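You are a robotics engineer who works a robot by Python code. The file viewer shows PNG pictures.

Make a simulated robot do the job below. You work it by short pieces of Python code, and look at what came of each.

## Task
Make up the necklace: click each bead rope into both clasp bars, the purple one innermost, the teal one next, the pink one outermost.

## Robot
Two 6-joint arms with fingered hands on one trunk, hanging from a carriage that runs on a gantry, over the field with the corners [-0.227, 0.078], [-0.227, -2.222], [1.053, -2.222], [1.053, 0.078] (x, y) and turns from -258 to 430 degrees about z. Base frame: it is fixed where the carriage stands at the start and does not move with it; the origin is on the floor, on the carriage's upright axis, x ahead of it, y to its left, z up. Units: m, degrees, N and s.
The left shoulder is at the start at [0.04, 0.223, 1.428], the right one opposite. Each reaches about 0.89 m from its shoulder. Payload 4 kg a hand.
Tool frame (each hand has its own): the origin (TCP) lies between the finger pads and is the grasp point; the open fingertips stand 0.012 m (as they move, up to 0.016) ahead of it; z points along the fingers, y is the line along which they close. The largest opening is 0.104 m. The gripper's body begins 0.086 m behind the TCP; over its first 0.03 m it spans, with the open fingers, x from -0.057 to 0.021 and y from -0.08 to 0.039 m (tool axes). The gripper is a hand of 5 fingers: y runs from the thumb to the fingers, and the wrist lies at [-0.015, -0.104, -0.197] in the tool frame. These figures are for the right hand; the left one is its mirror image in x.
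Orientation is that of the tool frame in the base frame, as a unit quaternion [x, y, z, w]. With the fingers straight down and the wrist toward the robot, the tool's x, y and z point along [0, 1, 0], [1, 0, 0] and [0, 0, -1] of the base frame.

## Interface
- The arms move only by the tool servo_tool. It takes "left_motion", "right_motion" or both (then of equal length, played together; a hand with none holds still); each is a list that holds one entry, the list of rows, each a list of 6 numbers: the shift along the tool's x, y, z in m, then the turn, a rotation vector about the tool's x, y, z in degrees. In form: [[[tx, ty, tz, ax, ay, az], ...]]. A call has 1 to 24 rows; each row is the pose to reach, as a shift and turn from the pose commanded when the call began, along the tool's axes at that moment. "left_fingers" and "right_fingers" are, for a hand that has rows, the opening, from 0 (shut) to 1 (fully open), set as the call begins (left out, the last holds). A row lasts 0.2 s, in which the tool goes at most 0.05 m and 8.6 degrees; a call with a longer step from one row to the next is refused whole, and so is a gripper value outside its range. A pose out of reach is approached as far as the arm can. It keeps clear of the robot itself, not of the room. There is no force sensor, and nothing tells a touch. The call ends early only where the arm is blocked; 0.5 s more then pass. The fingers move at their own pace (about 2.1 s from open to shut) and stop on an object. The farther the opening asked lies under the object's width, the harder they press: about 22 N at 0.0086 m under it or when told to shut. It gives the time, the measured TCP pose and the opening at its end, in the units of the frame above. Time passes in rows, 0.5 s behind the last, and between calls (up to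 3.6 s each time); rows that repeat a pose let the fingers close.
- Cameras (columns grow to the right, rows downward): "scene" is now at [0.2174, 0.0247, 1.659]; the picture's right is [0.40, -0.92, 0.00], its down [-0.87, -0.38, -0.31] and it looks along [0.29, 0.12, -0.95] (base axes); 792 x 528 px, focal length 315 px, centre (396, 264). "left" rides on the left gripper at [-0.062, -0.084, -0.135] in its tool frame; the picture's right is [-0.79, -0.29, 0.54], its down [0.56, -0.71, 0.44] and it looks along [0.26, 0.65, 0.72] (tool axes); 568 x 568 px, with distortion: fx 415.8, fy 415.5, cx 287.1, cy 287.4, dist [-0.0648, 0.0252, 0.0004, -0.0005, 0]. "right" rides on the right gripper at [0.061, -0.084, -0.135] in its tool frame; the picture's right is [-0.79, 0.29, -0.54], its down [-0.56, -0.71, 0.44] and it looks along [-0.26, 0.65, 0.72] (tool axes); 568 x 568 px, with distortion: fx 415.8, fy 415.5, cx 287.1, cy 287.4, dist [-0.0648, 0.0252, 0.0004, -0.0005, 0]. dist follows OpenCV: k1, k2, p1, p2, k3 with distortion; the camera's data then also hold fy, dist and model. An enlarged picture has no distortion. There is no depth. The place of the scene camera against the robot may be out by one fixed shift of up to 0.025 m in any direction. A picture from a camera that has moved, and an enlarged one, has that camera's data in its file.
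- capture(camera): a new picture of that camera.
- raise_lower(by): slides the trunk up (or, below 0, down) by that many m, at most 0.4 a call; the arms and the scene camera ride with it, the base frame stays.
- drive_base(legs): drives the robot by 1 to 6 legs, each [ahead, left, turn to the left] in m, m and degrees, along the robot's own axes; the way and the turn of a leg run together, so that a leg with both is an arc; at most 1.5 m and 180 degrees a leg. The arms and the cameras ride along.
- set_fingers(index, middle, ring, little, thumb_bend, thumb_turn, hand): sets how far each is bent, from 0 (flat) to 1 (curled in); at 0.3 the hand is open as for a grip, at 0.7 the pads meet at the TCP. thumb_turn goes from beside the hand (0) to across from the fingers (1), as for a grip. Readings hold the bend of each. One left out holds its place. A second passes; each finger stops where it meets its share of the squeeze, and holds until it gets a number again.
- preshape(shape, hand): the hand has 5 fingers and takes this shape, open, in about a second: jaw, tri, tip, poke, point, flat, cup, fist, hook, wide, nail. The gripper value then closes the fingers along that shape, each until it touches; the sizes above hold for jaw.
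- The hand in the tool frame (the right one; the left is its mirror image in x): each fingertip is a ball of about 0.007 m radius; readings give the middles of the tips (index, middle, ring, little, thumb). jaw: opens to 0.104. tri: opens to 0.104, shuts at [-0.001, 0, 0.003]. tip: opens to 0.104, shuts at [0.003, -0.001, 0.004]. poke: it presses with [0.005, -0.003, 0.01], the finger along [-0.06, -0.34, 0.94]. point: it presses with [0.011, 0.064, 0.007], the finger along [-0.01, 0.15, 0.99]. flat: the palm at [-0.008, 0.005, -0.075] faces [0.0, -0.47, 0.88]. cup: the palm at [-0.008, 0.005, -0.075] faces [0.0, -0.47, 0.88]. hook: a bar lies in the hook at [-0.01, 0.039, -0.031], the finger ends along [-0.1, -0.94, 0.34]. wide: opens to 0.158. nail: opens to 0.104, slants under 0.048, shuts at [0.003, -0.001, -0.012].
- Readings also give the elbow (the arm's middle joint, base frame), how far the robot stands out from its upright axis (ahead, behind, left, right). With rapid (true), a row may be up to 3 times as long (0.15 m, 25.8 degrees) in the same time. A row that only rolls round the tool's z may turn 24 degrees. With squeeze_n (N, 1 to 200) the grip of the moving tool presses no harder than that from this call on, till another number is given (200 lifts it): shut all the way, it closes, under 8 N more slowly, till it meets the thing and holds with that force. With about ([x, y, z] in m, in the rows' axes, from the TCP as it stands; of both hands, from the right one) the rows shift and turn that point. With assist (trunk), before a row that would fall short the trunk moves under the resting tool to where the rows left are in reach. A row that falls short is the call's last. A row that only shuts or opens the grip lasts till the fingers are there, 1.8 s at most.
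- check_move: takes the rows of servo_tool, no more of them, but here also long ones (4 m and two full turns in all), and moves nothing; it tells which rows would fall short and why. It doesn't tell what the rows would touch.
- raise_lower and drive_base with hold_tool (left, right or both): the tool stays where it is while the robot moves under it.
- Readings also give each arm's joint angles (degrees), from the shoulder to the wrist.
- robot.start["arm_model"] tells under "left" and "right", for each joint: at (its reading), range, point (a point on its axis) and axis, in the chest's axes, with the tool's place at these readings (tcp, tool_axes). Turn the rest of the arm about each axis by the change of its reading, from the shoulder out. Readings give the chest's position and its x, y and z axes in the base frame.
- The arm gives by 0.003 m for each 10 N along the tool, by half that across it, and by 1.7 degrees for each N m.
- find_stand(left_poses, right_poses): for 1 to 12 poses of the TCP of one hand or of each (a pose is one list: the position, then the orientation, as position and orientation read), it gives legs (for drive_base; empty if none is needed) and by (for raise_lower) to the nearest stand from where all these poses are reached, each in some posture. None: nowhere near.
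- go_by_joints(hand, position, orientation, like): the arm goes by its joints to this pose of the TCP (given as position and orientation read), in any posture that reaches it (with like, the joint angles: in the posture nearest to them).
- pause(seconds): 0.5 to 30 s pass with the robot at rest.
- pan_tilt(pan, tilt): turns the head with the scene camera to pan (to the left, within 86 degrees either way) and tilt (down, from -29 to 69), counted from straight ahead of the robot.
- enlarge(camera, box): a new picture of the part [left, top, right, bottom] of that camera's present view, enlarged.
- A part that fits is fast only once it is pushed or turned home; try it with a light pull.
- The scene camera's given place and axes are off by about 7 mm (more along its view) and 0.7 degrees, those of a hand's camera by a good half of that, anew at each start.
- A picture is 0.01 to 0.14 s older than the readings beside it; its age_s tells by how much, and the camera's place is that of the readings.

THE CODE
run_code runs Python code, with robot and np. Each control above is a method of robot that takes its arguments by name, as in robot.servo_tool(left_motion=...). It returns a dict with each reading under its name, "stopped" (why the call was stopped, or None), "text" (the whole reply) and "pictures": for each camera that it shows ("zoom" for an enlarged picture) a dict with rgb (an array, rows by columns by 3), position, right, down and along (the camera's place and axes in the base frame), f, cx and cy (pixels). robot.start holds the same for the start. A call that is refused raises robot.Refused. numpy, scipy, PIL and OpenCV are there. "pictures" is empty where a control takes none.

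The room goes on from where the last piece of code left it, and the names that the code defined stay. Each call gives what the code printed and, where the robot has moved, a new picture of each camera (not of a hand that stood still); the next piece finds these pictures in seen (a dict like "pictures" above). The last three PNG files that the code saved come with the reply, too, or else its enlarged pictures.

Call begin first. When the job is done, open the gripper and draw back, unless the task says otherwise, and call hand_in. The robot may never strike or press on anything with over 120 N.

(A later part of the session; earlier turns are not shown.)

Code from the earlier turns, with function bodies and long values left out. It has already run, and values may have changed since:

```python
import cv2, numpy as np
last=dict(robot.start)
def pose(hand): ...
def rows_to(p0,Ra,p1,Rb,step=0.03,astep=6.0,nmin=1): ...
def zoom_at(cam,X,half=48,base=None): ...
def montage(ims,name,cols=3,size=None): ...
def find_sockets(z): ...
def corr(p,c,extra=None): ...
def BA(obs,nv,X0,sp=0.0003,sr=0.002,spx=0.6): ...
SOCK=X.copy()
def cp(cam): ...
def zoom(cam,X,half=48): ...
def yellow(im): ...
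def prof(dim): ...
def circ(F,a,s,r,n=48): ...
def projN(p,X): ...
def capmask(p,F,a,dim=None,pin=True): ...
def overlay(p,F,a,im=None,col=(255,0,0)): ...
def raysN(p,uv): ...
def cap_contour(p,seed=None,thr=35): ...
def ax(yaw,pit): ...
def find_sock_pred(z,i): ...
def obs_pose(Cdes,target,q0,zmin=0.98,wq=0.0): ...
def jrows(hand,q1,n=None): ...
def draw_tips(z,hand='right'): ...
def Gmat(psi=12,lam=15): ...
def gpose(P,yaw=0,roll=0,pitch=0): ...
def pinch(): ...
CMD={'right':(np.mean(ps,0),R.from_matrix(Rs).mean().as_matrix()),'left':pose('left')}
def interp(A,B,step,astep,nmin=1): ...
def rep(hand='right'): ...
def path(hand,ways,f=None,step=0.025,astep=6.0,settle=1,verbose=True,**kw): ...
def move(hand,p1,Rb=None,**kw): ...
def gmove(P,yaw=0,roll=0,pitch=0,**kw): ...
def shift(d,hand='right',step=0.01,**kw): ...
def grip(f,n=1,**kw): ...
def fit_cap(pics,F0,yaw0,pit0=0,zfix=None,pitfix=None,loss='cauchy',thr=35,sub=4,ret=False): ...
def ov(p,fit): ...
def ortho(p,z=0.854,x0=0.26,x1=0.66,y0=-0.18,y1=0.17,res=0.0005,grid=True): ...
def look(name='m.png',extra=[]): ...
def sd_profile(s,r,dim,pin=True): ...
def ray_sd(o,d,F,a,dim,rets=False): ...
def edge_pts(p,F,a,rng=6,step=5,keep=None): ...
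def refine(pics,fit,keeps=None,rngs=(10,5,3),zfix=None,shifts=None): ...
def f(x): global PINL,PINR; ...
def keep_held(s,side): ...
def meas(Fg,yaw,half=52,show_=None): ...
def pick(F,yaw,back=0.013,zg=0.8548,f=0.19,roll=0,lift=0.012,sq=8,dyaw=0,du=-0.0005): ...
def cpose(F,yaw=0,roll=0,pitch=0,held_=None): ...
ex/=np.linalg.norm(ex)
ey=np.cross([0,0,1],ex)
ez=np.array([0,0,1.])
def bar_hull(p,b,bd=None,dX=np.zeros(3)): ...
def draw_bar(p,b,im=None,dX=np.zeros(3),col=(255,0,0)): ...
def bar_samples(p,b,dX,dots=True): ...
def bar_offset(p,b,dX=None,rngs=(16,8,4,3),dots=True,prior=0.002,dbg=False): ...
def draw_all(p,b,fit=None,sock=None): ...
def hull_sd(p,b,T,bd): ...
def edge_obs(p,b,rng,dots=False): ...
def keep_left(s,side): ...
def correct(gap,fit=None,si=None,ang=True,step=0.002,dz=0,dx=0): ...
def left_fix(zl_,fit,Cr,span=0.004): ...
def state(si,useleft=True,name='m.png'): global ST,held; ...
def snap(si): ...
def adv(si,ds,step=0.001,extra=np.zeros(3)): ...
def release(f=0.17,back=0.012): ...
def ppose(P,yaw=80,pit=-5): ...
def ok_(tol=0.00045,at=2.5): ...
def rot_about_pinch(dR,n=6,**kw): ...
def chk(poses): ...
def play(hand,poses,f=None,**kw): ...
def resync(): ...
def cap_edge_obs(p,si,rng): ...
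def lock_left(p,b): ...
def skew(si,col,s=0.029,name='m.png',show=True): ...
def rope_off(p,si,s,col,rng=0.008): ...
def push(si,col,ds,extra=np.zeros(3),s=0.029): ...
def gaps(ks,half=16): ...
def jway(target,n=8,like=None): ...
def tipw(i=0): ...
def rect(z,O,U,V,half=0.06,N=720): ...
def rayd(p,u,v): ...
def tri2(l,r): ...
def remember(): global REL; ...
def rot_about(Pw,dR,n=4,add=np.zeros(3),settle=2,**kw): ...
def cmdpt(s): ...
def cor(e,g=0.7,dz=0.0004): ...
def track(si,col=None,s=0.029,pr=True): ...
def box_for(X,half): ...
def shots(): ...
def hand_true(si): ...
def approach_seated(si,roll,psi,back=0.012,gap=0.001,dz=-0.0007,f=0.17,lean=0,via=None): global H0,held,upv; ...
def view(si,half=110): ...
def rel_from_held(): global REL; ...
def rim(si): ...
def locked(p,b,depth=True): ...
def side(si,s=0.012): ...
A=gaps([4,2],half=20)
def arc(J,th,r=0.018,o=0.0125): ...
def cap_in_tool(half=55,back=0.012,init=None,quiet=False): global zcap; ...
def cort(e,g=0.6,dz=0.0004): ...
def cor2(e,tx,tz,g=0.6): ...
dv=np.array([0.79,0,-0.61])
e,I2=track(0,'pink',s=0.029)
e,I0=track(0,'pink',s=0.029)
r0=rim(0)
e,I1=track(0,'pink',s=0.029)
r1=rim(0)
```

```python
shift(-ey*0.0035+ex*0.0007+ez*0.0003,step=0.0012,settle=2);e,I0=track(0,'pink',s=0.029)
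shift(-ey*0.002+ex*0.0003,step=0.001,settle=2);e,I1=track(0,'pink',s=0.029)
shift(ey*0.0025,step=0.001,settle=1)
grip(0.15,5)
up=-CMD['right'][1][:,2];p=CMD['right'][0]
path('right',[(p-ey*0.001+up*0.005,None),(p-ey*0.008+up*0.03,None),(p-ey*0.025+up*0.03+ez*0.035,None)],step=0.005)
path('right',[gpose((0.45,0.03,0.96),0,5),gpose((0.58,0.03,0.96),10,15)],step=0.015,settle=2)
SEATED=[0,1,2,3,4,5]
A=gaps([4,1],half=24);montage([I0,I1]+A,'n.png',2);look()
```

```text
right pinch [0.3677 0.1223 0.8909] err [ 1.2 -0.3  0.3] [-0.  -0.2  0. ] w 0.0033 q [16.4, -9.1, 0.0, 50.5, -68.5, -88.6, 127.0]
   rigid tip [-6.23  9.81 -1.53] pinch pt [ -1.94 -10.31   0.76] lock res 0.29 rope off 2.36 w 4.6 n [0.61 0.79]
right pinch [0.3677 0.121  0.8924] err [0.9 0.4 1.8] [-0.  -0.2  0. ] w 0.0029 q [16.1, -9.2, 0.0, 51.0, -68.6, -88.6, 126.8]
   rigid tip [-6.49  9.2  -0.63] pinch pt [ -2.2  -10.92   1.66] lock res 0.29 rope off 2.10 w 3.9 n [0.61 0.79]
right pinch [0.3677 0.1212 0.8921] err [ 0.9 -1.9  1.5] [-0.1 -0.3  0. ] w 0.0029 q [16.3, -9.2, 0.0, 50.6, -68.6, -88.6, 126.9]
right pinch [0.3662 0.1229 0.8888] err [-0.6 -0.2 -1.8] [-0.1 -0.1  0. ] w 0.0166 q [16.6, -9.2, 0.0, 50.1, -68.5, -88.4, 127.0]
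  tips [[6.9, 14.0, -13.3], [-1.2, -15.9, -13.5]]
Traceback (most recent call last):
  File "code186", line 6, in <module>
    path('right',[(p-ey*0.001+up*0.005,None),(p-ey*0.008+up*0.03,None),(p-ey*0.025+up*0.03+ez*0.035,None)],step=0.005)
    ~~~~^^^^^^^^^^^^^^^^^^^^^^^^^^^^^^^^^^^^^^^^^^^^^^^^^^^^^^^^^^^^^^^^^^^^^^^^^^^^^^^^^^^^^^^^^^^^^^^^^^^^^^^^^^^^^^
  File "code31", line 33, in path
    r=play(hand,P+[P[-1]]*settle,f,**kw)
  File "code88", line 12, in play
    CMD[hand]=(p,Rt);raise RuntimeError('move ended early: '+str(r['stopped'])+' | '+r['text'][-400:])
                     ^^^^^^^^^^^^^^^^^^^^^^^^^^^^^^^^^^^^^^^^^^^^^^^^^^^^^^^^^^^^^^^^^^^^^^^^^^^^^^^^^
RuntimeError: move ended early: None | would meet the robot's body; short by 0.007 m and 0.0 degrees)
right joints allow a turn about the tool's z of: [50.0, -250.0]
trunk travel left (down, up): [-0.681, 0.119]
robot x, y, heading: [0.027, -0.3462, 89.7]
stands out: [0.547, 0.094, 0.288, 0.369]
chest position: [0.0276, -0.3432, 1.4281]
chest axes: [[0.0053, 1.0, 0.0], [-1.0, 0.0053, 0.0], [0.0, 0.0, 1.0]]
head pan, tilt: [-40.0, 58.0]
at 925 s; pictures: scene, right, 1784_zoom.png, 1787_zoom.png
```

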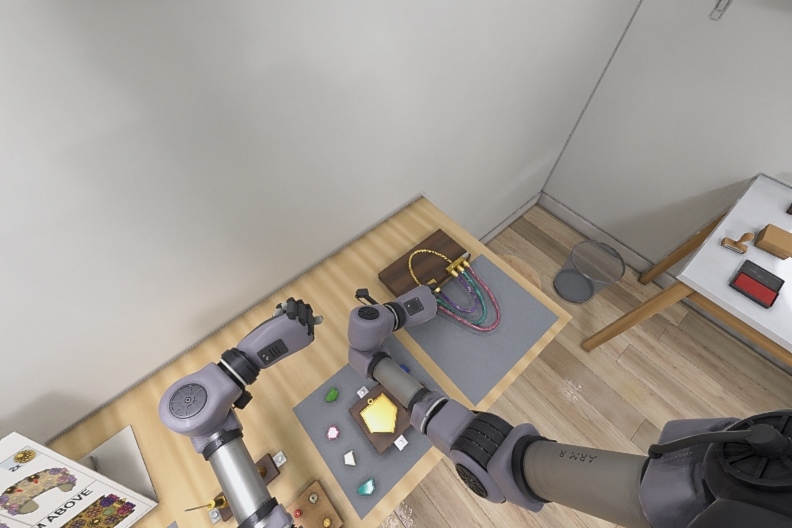

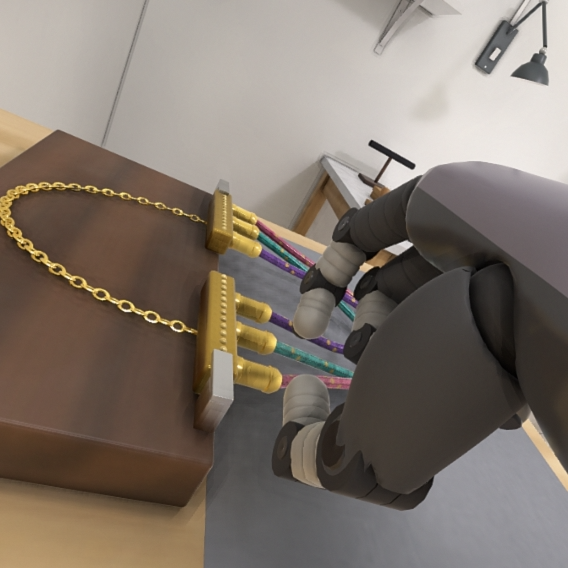

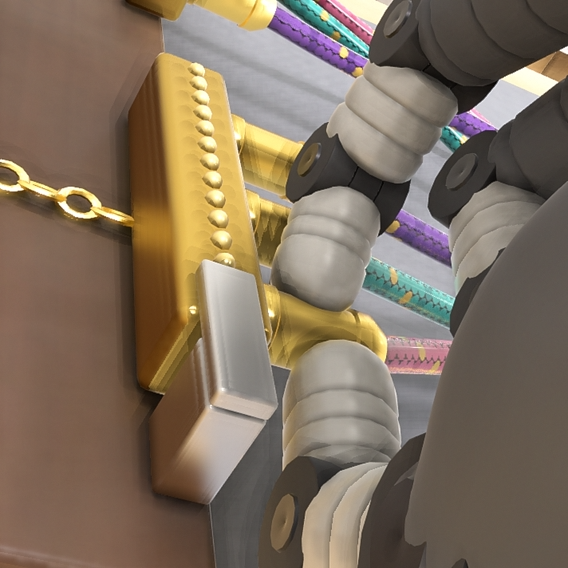

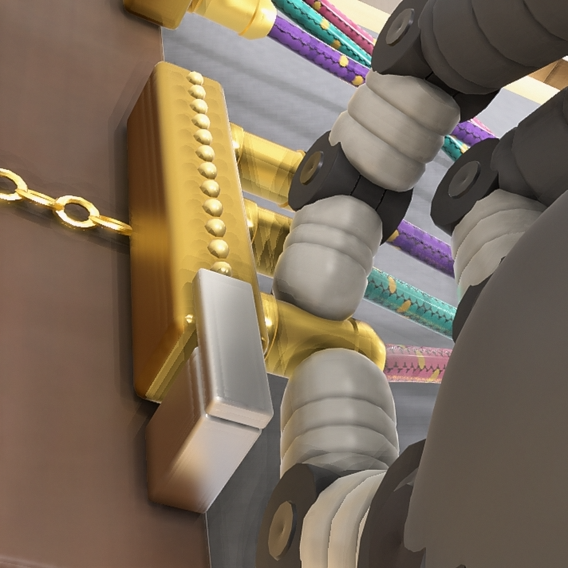

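```python
import inspect
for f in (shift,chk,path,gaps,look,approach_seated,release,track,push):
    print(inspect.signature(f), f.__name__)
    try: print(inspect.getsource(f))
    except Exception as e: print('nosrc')
print(pose('right') if callable(pose) else None)
print(CMD['right'])
```

```text
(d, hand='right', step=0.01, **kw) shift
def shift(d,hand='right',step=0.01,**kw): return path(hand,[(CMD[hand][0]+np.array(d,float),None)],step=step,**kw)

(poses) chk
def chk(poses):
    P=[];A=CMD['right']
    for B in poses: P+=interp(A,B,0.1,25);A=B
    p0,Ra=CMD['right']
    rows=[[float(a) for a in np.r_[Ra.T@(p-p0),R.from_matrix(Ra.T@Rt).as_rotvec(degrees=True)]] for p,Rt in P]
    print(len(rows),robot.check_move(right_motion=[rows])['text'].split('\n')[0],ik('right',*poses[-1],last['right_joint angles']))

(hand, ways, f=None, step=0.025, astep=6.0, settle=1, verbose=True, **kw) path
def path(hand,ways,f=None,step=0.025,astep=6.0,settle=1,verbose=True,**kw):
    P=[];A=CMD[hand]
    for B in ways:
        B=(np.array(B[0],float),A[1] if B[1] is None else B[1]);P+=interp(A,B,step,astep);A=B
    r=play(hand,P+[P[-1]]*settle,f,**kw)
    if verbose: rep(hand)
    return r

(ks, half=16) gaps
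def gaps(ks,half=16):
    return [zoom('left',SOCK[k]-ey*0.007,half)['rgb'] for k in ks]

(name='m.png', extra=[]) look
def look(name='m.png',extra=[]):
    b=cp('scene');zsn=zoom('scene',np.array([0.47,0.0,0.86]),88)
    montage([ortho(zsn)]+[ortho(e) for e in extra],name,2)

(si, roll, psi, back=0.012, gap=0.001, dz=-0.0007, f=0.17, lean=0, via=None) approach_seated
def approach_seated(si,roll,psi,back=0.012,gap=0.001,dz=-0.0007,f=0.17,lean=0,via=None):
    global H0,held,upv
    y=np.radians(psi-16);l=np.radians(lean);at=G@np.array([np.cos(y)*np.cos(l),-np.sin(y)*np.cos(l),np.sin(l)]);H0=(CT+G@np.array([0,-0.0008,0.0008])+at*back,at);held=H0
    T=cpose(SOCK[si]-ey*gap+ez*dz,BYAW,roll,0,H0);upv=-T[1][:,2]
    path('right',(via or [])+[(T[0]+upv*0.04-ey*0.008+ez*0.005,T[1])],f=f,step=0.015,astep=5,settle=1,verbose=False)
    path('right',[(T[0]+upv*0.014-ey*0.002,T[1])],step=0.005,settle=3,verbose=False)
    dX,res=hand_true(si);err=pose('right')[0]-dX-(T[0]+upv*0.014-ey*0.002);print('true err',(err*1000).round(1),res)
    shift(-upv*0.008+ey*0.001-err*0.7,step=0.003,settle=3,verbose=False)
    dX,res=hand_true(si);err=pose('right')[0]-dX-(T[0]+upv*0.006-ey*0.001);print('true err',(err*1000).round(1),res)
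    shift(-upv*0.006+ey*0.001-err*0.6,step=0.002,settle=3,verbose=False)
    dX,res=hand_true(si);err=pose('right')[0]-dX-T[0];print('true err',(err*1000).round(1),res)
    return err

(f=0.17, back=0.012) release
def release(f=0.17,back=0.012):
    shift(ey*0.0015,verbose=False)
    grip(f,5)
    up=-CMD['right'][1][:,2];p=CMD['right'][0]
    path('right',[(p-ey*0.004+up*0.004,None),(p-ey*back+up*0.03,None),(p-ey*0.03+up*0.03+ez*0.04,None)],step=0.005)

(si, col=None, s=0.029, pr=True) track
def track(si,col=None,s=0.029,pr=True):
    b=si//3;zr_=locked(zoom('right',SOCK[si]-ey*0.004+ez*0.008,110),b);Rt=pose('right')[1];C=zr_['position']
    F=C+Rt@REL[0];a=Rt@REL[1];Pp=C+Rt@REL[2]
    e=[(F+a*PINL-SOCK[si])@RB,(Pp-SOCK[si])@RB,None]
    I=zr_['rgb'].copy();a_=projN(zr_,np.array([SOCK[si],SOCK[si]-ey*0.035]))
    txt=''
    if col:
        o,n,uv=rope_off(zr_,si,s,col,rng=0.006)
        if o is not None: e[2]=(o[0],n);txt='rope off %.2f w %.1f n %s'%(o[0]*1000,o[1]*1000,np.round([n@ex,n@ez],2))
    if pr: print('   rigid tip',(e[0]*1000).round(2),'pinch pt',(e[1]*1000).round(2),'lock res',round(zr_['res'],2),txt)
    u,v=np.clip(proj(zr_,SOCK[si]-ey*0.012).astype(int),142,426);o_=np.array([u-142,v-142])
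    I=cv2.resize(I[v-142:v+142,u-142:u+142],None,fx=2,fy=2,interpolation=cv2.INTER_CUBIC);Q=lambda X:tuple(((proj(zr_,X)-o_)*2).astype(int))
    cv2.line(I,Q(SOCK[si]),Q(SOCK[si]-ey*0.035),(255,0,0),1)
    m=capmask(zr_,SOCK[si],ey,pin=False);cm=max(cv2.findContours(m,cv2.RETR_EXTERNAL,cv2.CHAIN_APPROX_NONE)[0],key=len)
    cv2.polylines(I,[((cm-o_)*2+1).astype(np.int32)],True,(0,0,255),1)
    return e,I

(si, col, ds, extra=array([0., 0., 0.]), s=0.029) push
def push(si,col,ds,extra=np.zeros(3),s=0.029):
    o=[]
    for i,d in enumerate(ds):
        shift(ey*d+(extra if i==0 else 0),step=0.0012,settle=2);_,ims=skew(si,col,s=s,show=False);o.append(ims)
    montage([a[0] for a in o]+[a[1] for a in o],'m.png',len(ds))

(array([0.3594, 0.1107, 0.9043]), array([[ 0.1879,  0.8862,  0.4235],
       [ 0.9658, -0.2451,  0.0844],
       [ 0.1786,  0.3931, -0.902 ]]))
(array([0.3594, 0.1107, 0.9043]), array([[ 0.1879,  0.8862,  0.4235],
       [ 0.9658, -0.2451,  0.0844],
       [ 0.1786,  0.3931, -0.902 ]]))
at 925 s; pictures: none, as the robot has not moved
```

```python
p,Rt=CMD['right']
chk([(p+np.array([0.01,-0.01,0.03]),Rt)])
chk([(p+np.array([0.01,-0.01,0.03]),Rt),gpose((0.45,0.03,0.96),0,5),gpose((0.58,0.03,0.96),10,15)])
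print(last['right_joint angles'])
```

```text
1 every row is in reach (array([ 10.3, -11.1,   0. ,  68.7, -71. , -92.6, 115.4]), 0.0)
5 every row is in reach (array([ -1. ,  37.5,   0. ,  94. ,  15.4, -98.7,  94.7]), 0.0)
[13.5, -11.2, 0.0, 58.7, -70.5, -91.1, 122.0]
at 925 s; pictures: scene
```

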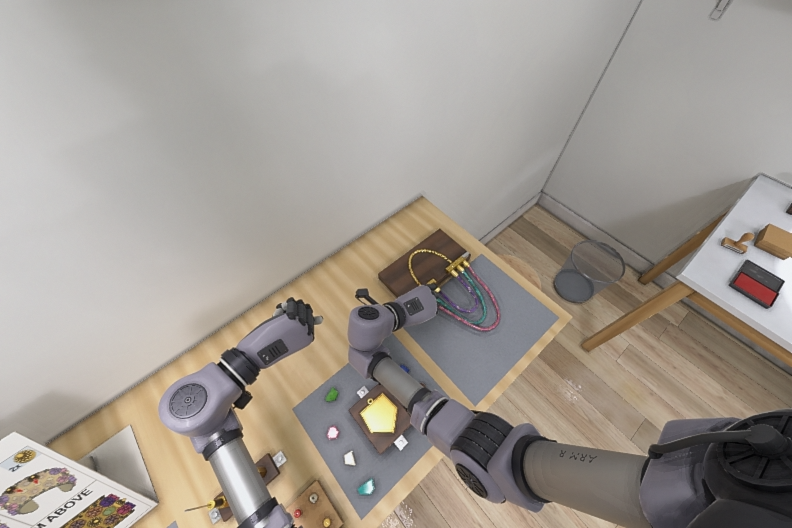

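```python
p,Rt=CMD['right']
path('right',[(p+np.array([0.004,-0.006,0.012]),Rt),(p+np.array([0.01,-0.01,0.035]),Rt)],step=0.006)
path('right',[gpose((0.45,0.03,0.96),0,5),gpose((0.58,0.03,0.96),10,15)],step=0.015,settle=2)
SEATED=[0,1,2,3,4,5]
montage(gaps([4,1],half=24),'n.png',2)
look(extra=[cp('right')])
```

```text
right pinch [0.3641 0.1041 0.9526] err [-0.3  0.9  1.7] [0. 0. 0.] w 0.0166 q [10.7, -11.1, 0.0, 69.3, -70.9, -93.1, 114.5]
right pinch [0.5823 0.0305 0.9599] err [ 2.2  0.5 -0. ] [-0.1  0.3  0.1] w 0.0166 q [-0.2, 37.3, 0.0, 93.0, 15.5, -98.6, 94.0]
at 931 s; pictures: scene, right, n.png, m.png
```

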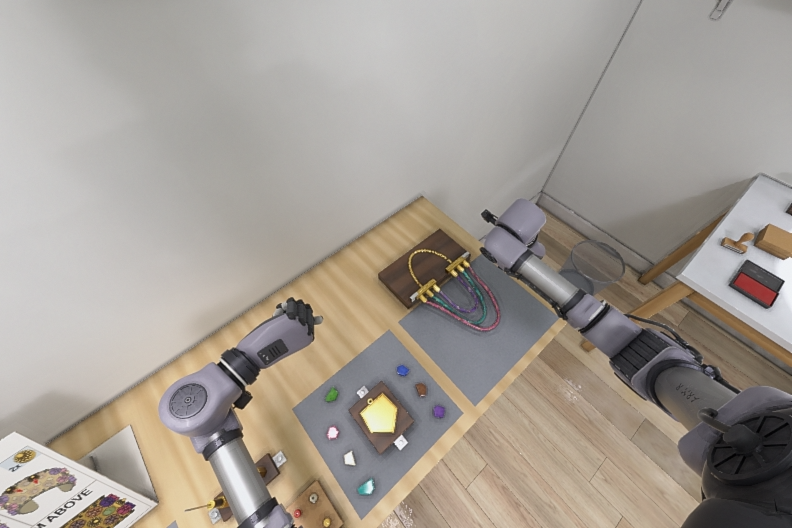

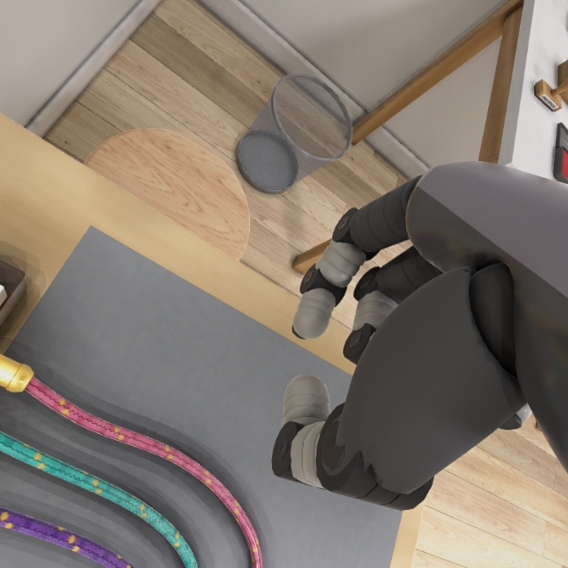

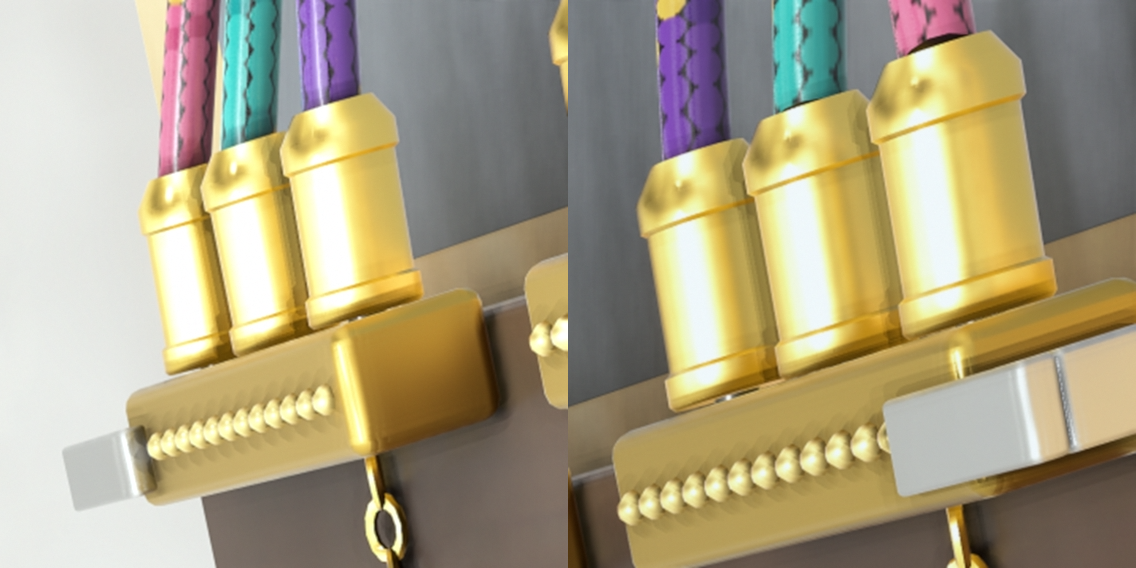

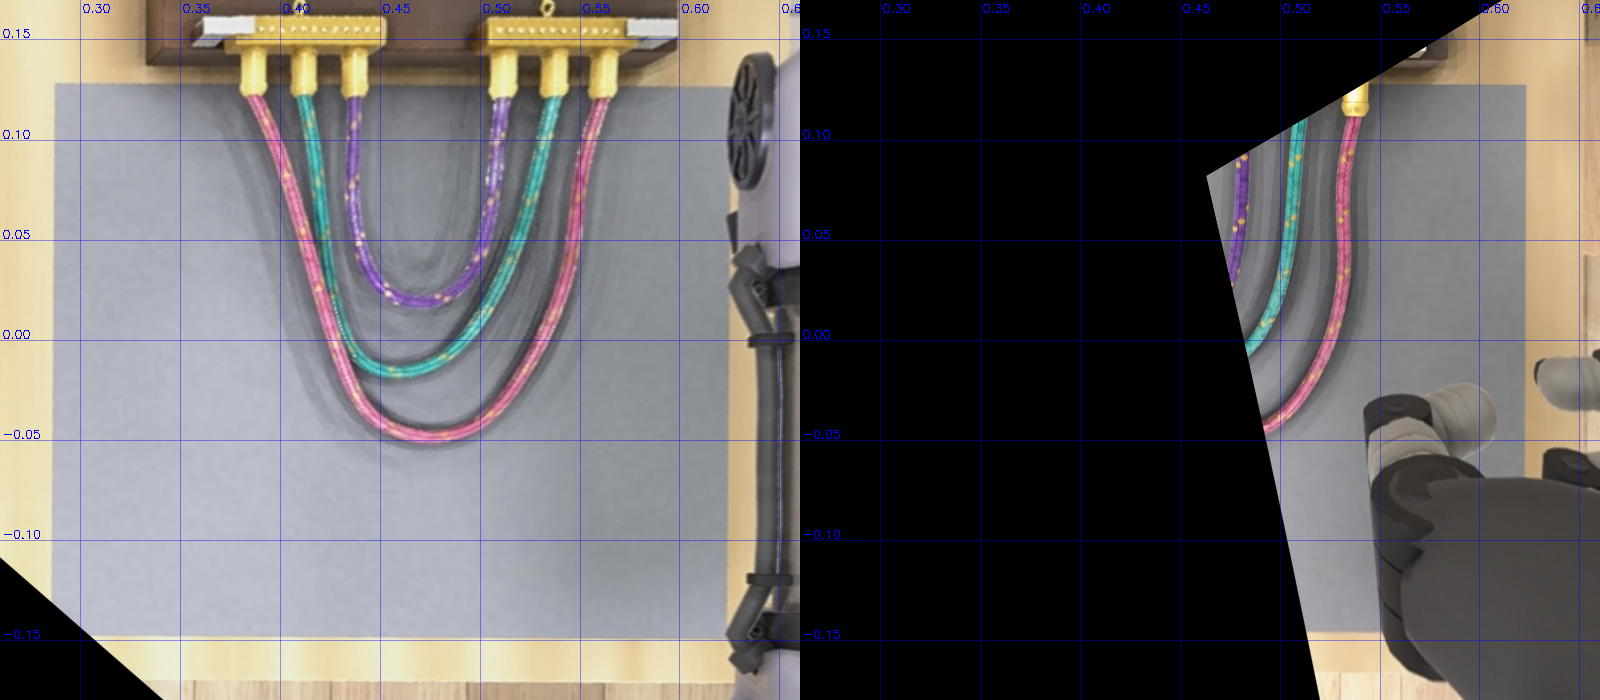

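```python
montage(gaps([5,4,3,2,1,0],half=10),'n.png',3)
a=zoom('left',np.array([0.425,0.0,0.86]),60)['rgb'];b=zoom('scene',np.array([0.425,0.0,0.86]),30)['rgb']
montage([a,b],'m.png',2)
```

```text
at 931 s; pictures: n.png, m.png
```

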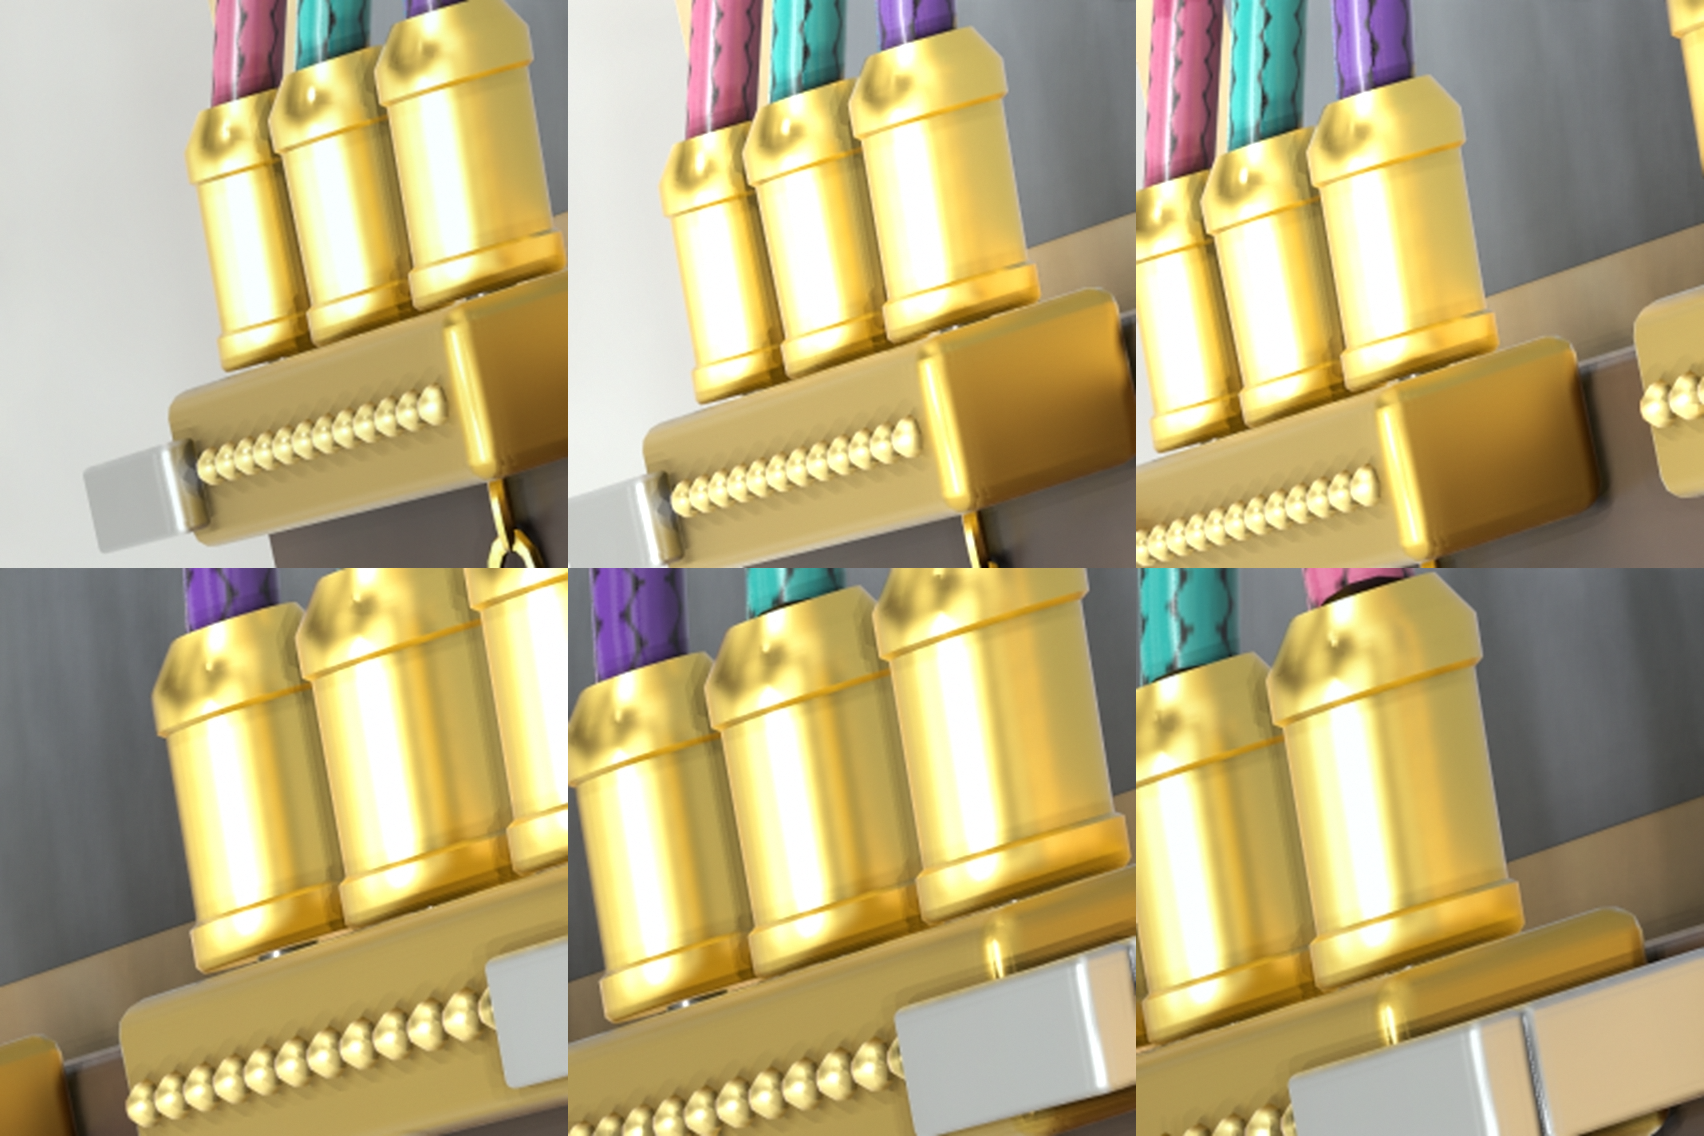

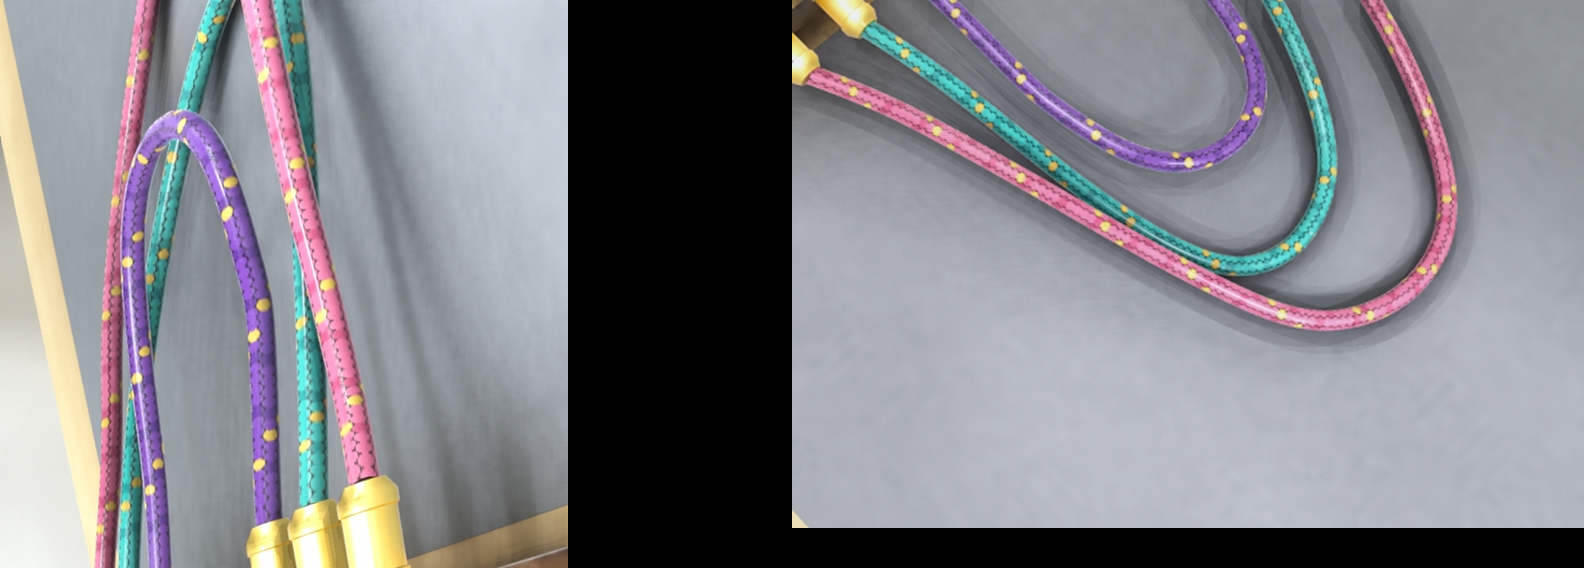

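```python
T=gpose((0.50,0.03,0.97),10,10)
chk([T])
path('right',[T],step=0.015,settle=2)
c=cp('right');print(c['position'])
look(extra=[c])
```

```text
1 every row is in reach (array([  -0.8,   23. ,    0. ,  102.7,   -4.3, -106.8,   93. ]), 0.0)
right pinch [0.4999 0.0306 0.9686] err [-0.2  0.6 -1.4] [-0.1  0.4  0.1] w 0.0166 q [-0.5, 23.2, 0.0, 102.4, -3.7, -107.0, 92.9]
[0.4459 0.1034 1.0987]
at 933 s; pictures: scene, right, m.png
```

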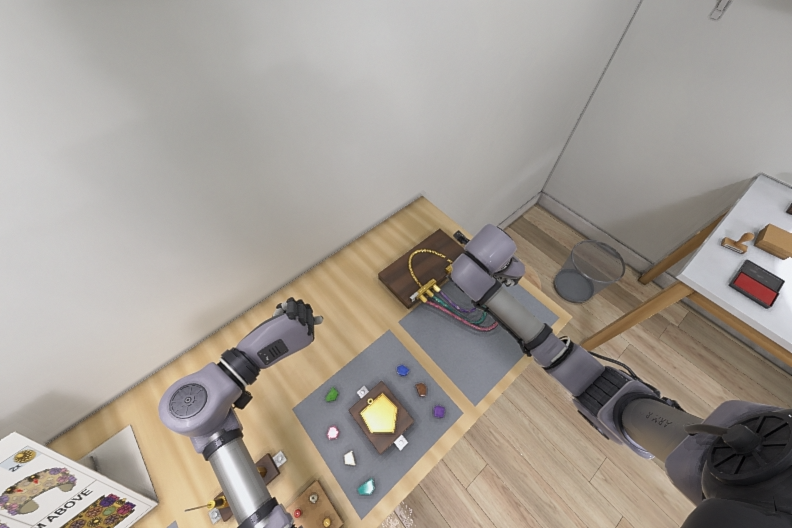

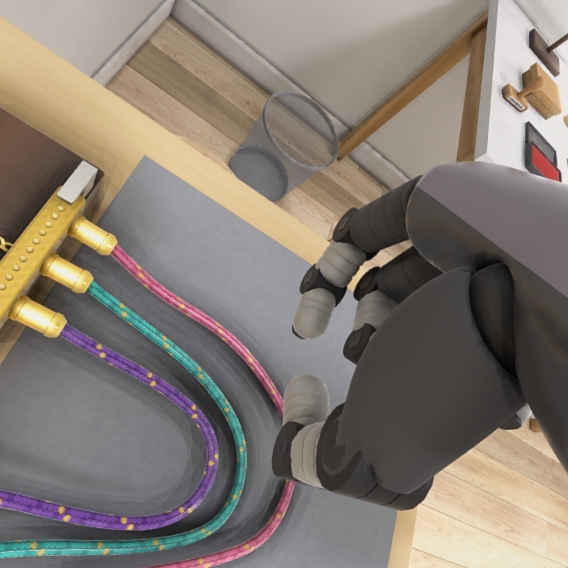

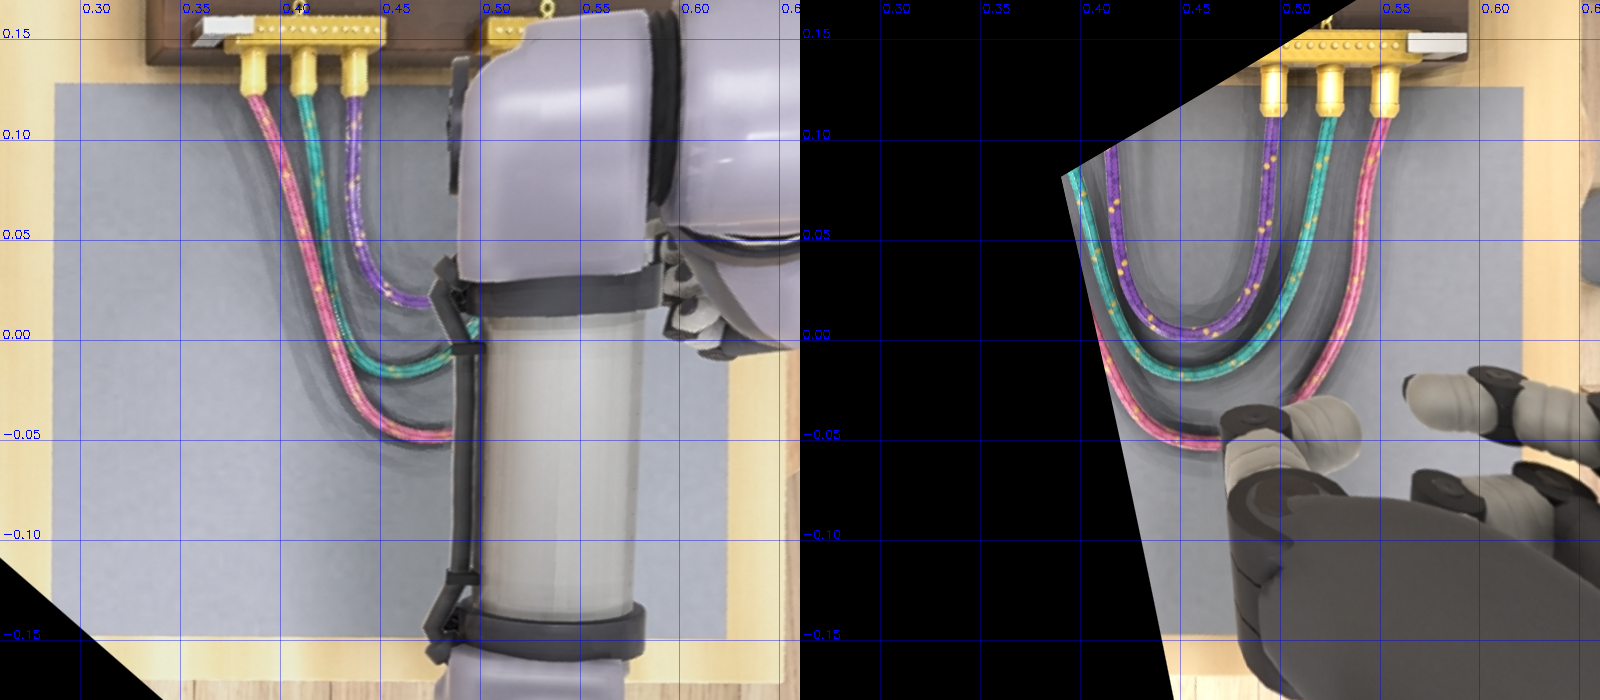

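```python
T=gpose((0.445,0.075,0.98),10,10)
chk([T])
path('right',[T],step=0.015,settle=2)
c=cp('right');print(c['position'])
look(extra=[c])
```

```text
1 every row is in reach (array([   8.4,   11.1,    0. ,   97.1,  -17.1, -109.2,   87.6]), 0.0)
right pinch [0.4462 0.0761 0.9801] err [1.1 1.1 0.1] [-0.1  0.4  0.1] w 0.0166 q [8.9, 11.3, 0.0, 96.4, -16.6, -109.2, 87.5]
[0.3907 0.1506 1.107 ]
at 935 s; pictures: scene, right, m.png
```

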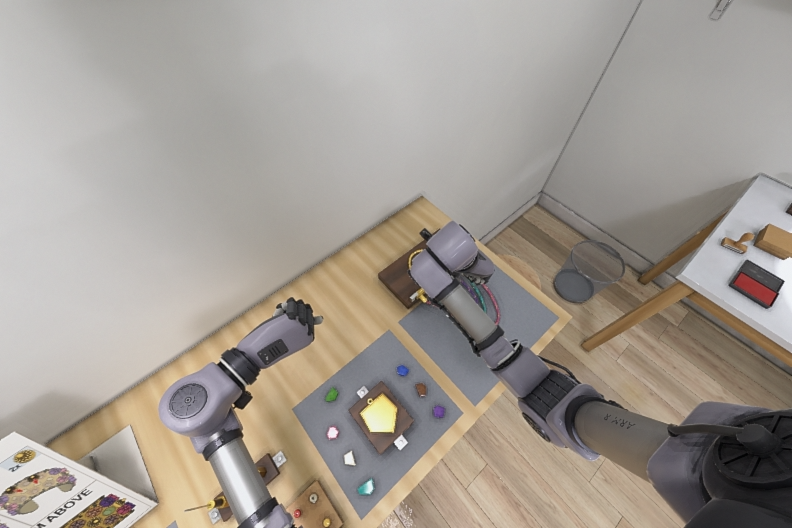

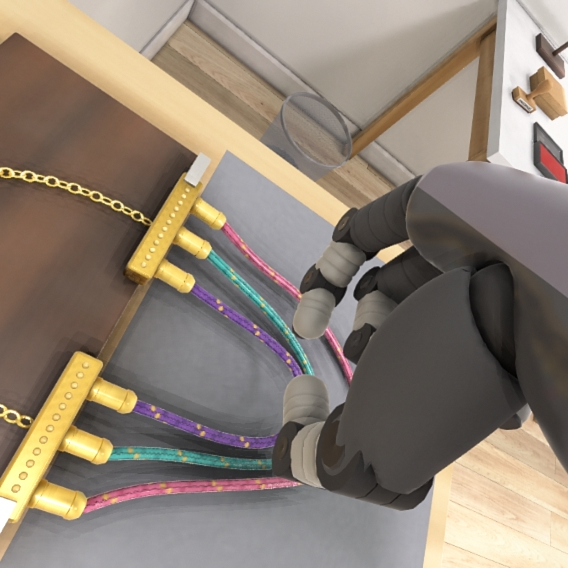

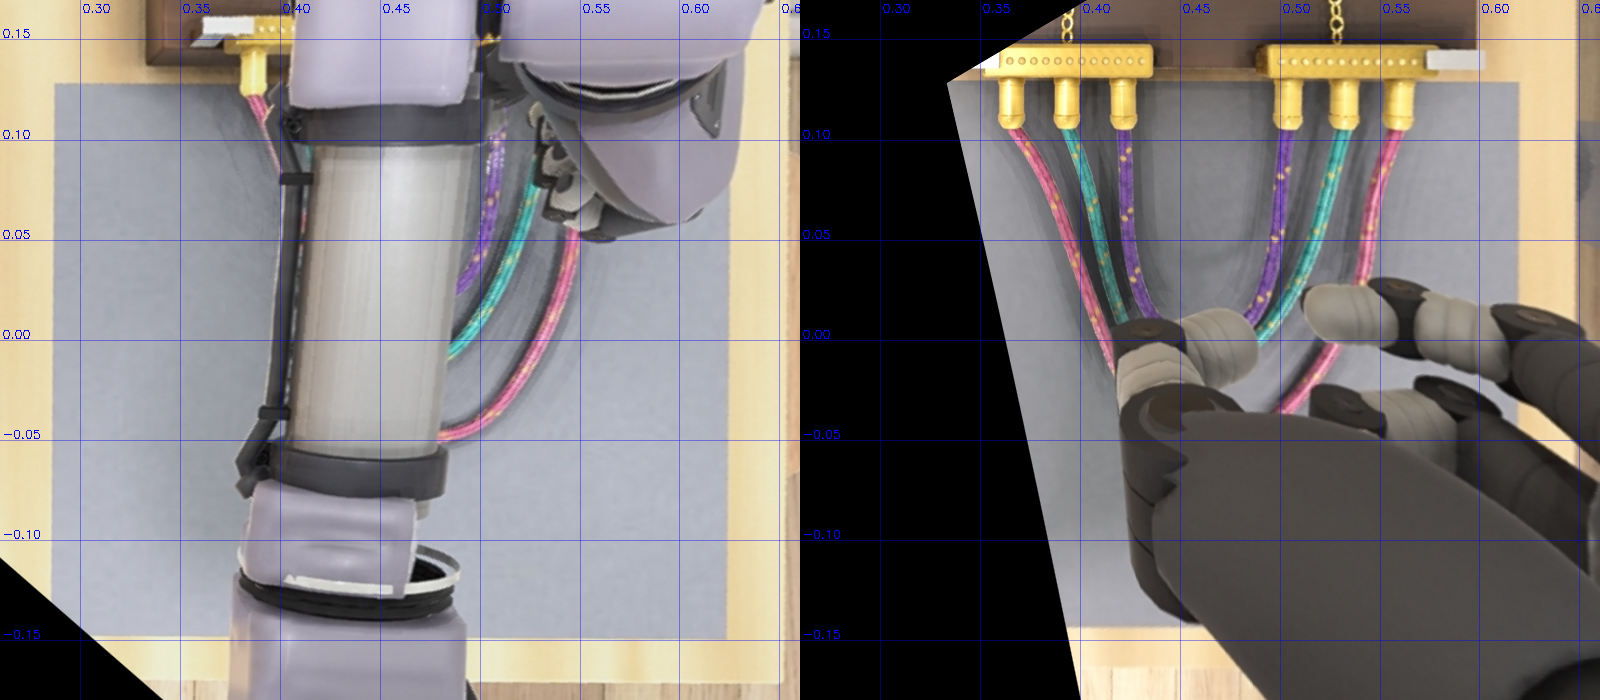

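```python
shift((0,-0.0175,-0.02),step=0.01,settle=3)
c=cp('right');print(c['position'])
montage([zoom('right',SOCK[k]-ey*0.004,24)['rgb'] for k in range(6)],'n.png',3)
```

```text
right pinch [0.4446 0.0588 0.9609] err [-0.5  1.3  0.9] [-0.1  0.4  0.1] w 0.0166 q [5.0, 11.5, 0.0, 97.5, -16.0, -106.7, 89.1]
[0.3901 0.1318 1.0876]
at 936 s; pictures: scene, right, n.png
```

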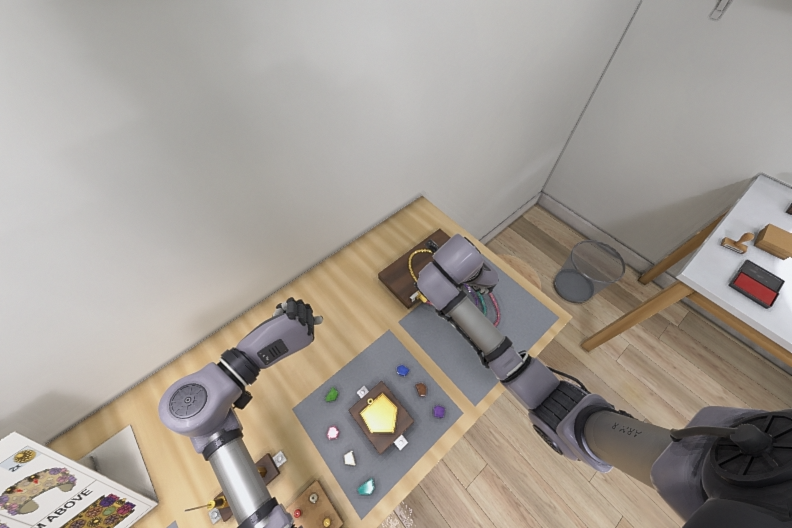

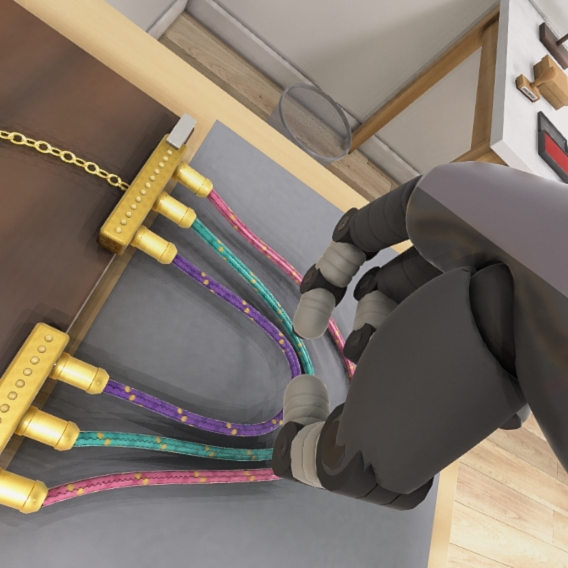

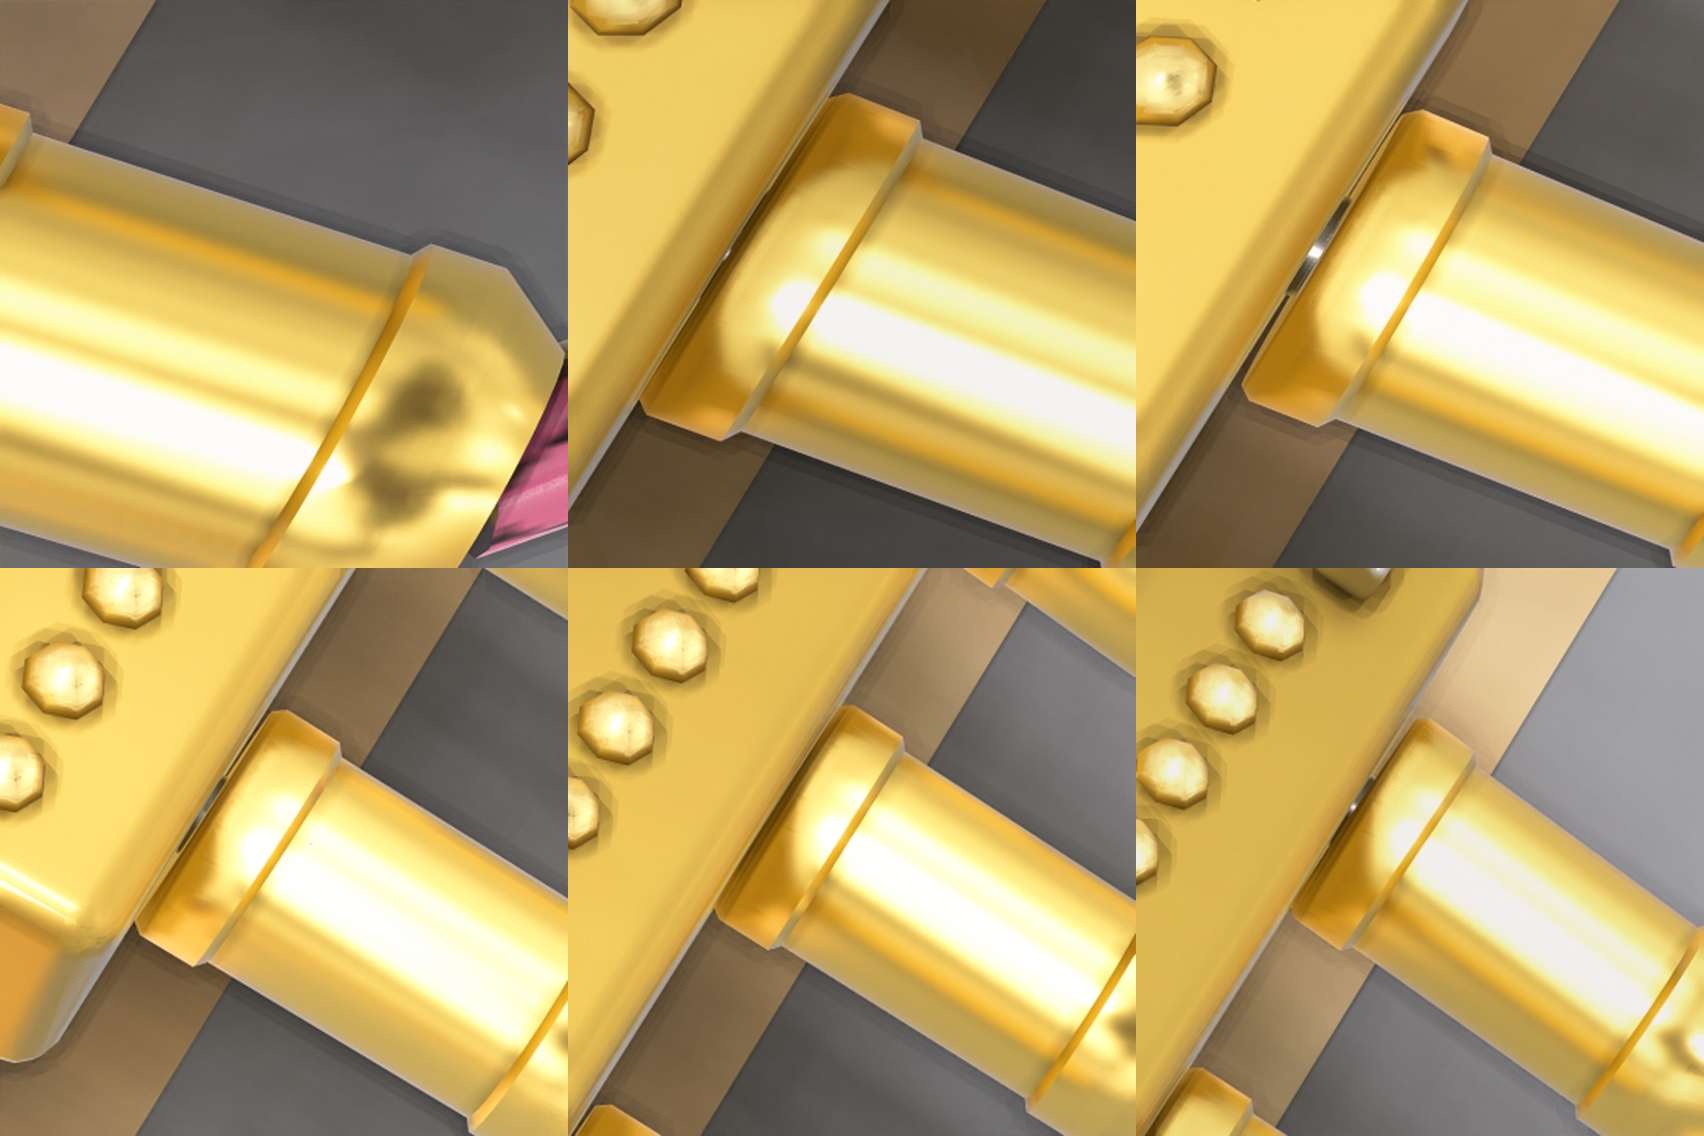

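```python
T1=gpose((0.48,0.02,1.03),10,10);T2=gpose((0.56,-0.10,1.08),10,10)
chk([T1,T2])
print(pose('left'))
g0=gaps([4,1],half=24)
```

```text
3 right hand would fall short: row 1, 2, 3 (row 1: joint 5 at its end (1 is at the shoulder); short by 0.024 m and 0.0 degrees; the last pose is in reach with the trunk moved by 0.1 m; with assist the robot looks for a place from which the rows are in reach) (array([ -33.2,   71.8,    0. ,  132. ,   36.7, -108.1,  135.5]), 0.2286)
(array([0.1057, 0.1985, 1.1133]), array([[ 0.0839,  0.7868,  0.6114],
       [ 0.3458, -0.5985,  0.7227],
       [ 0.9346,  0.1507, -0.3223]]))
at 936 s; pictures: scene, 1853_zoom.png, 1855_zoom.png
```

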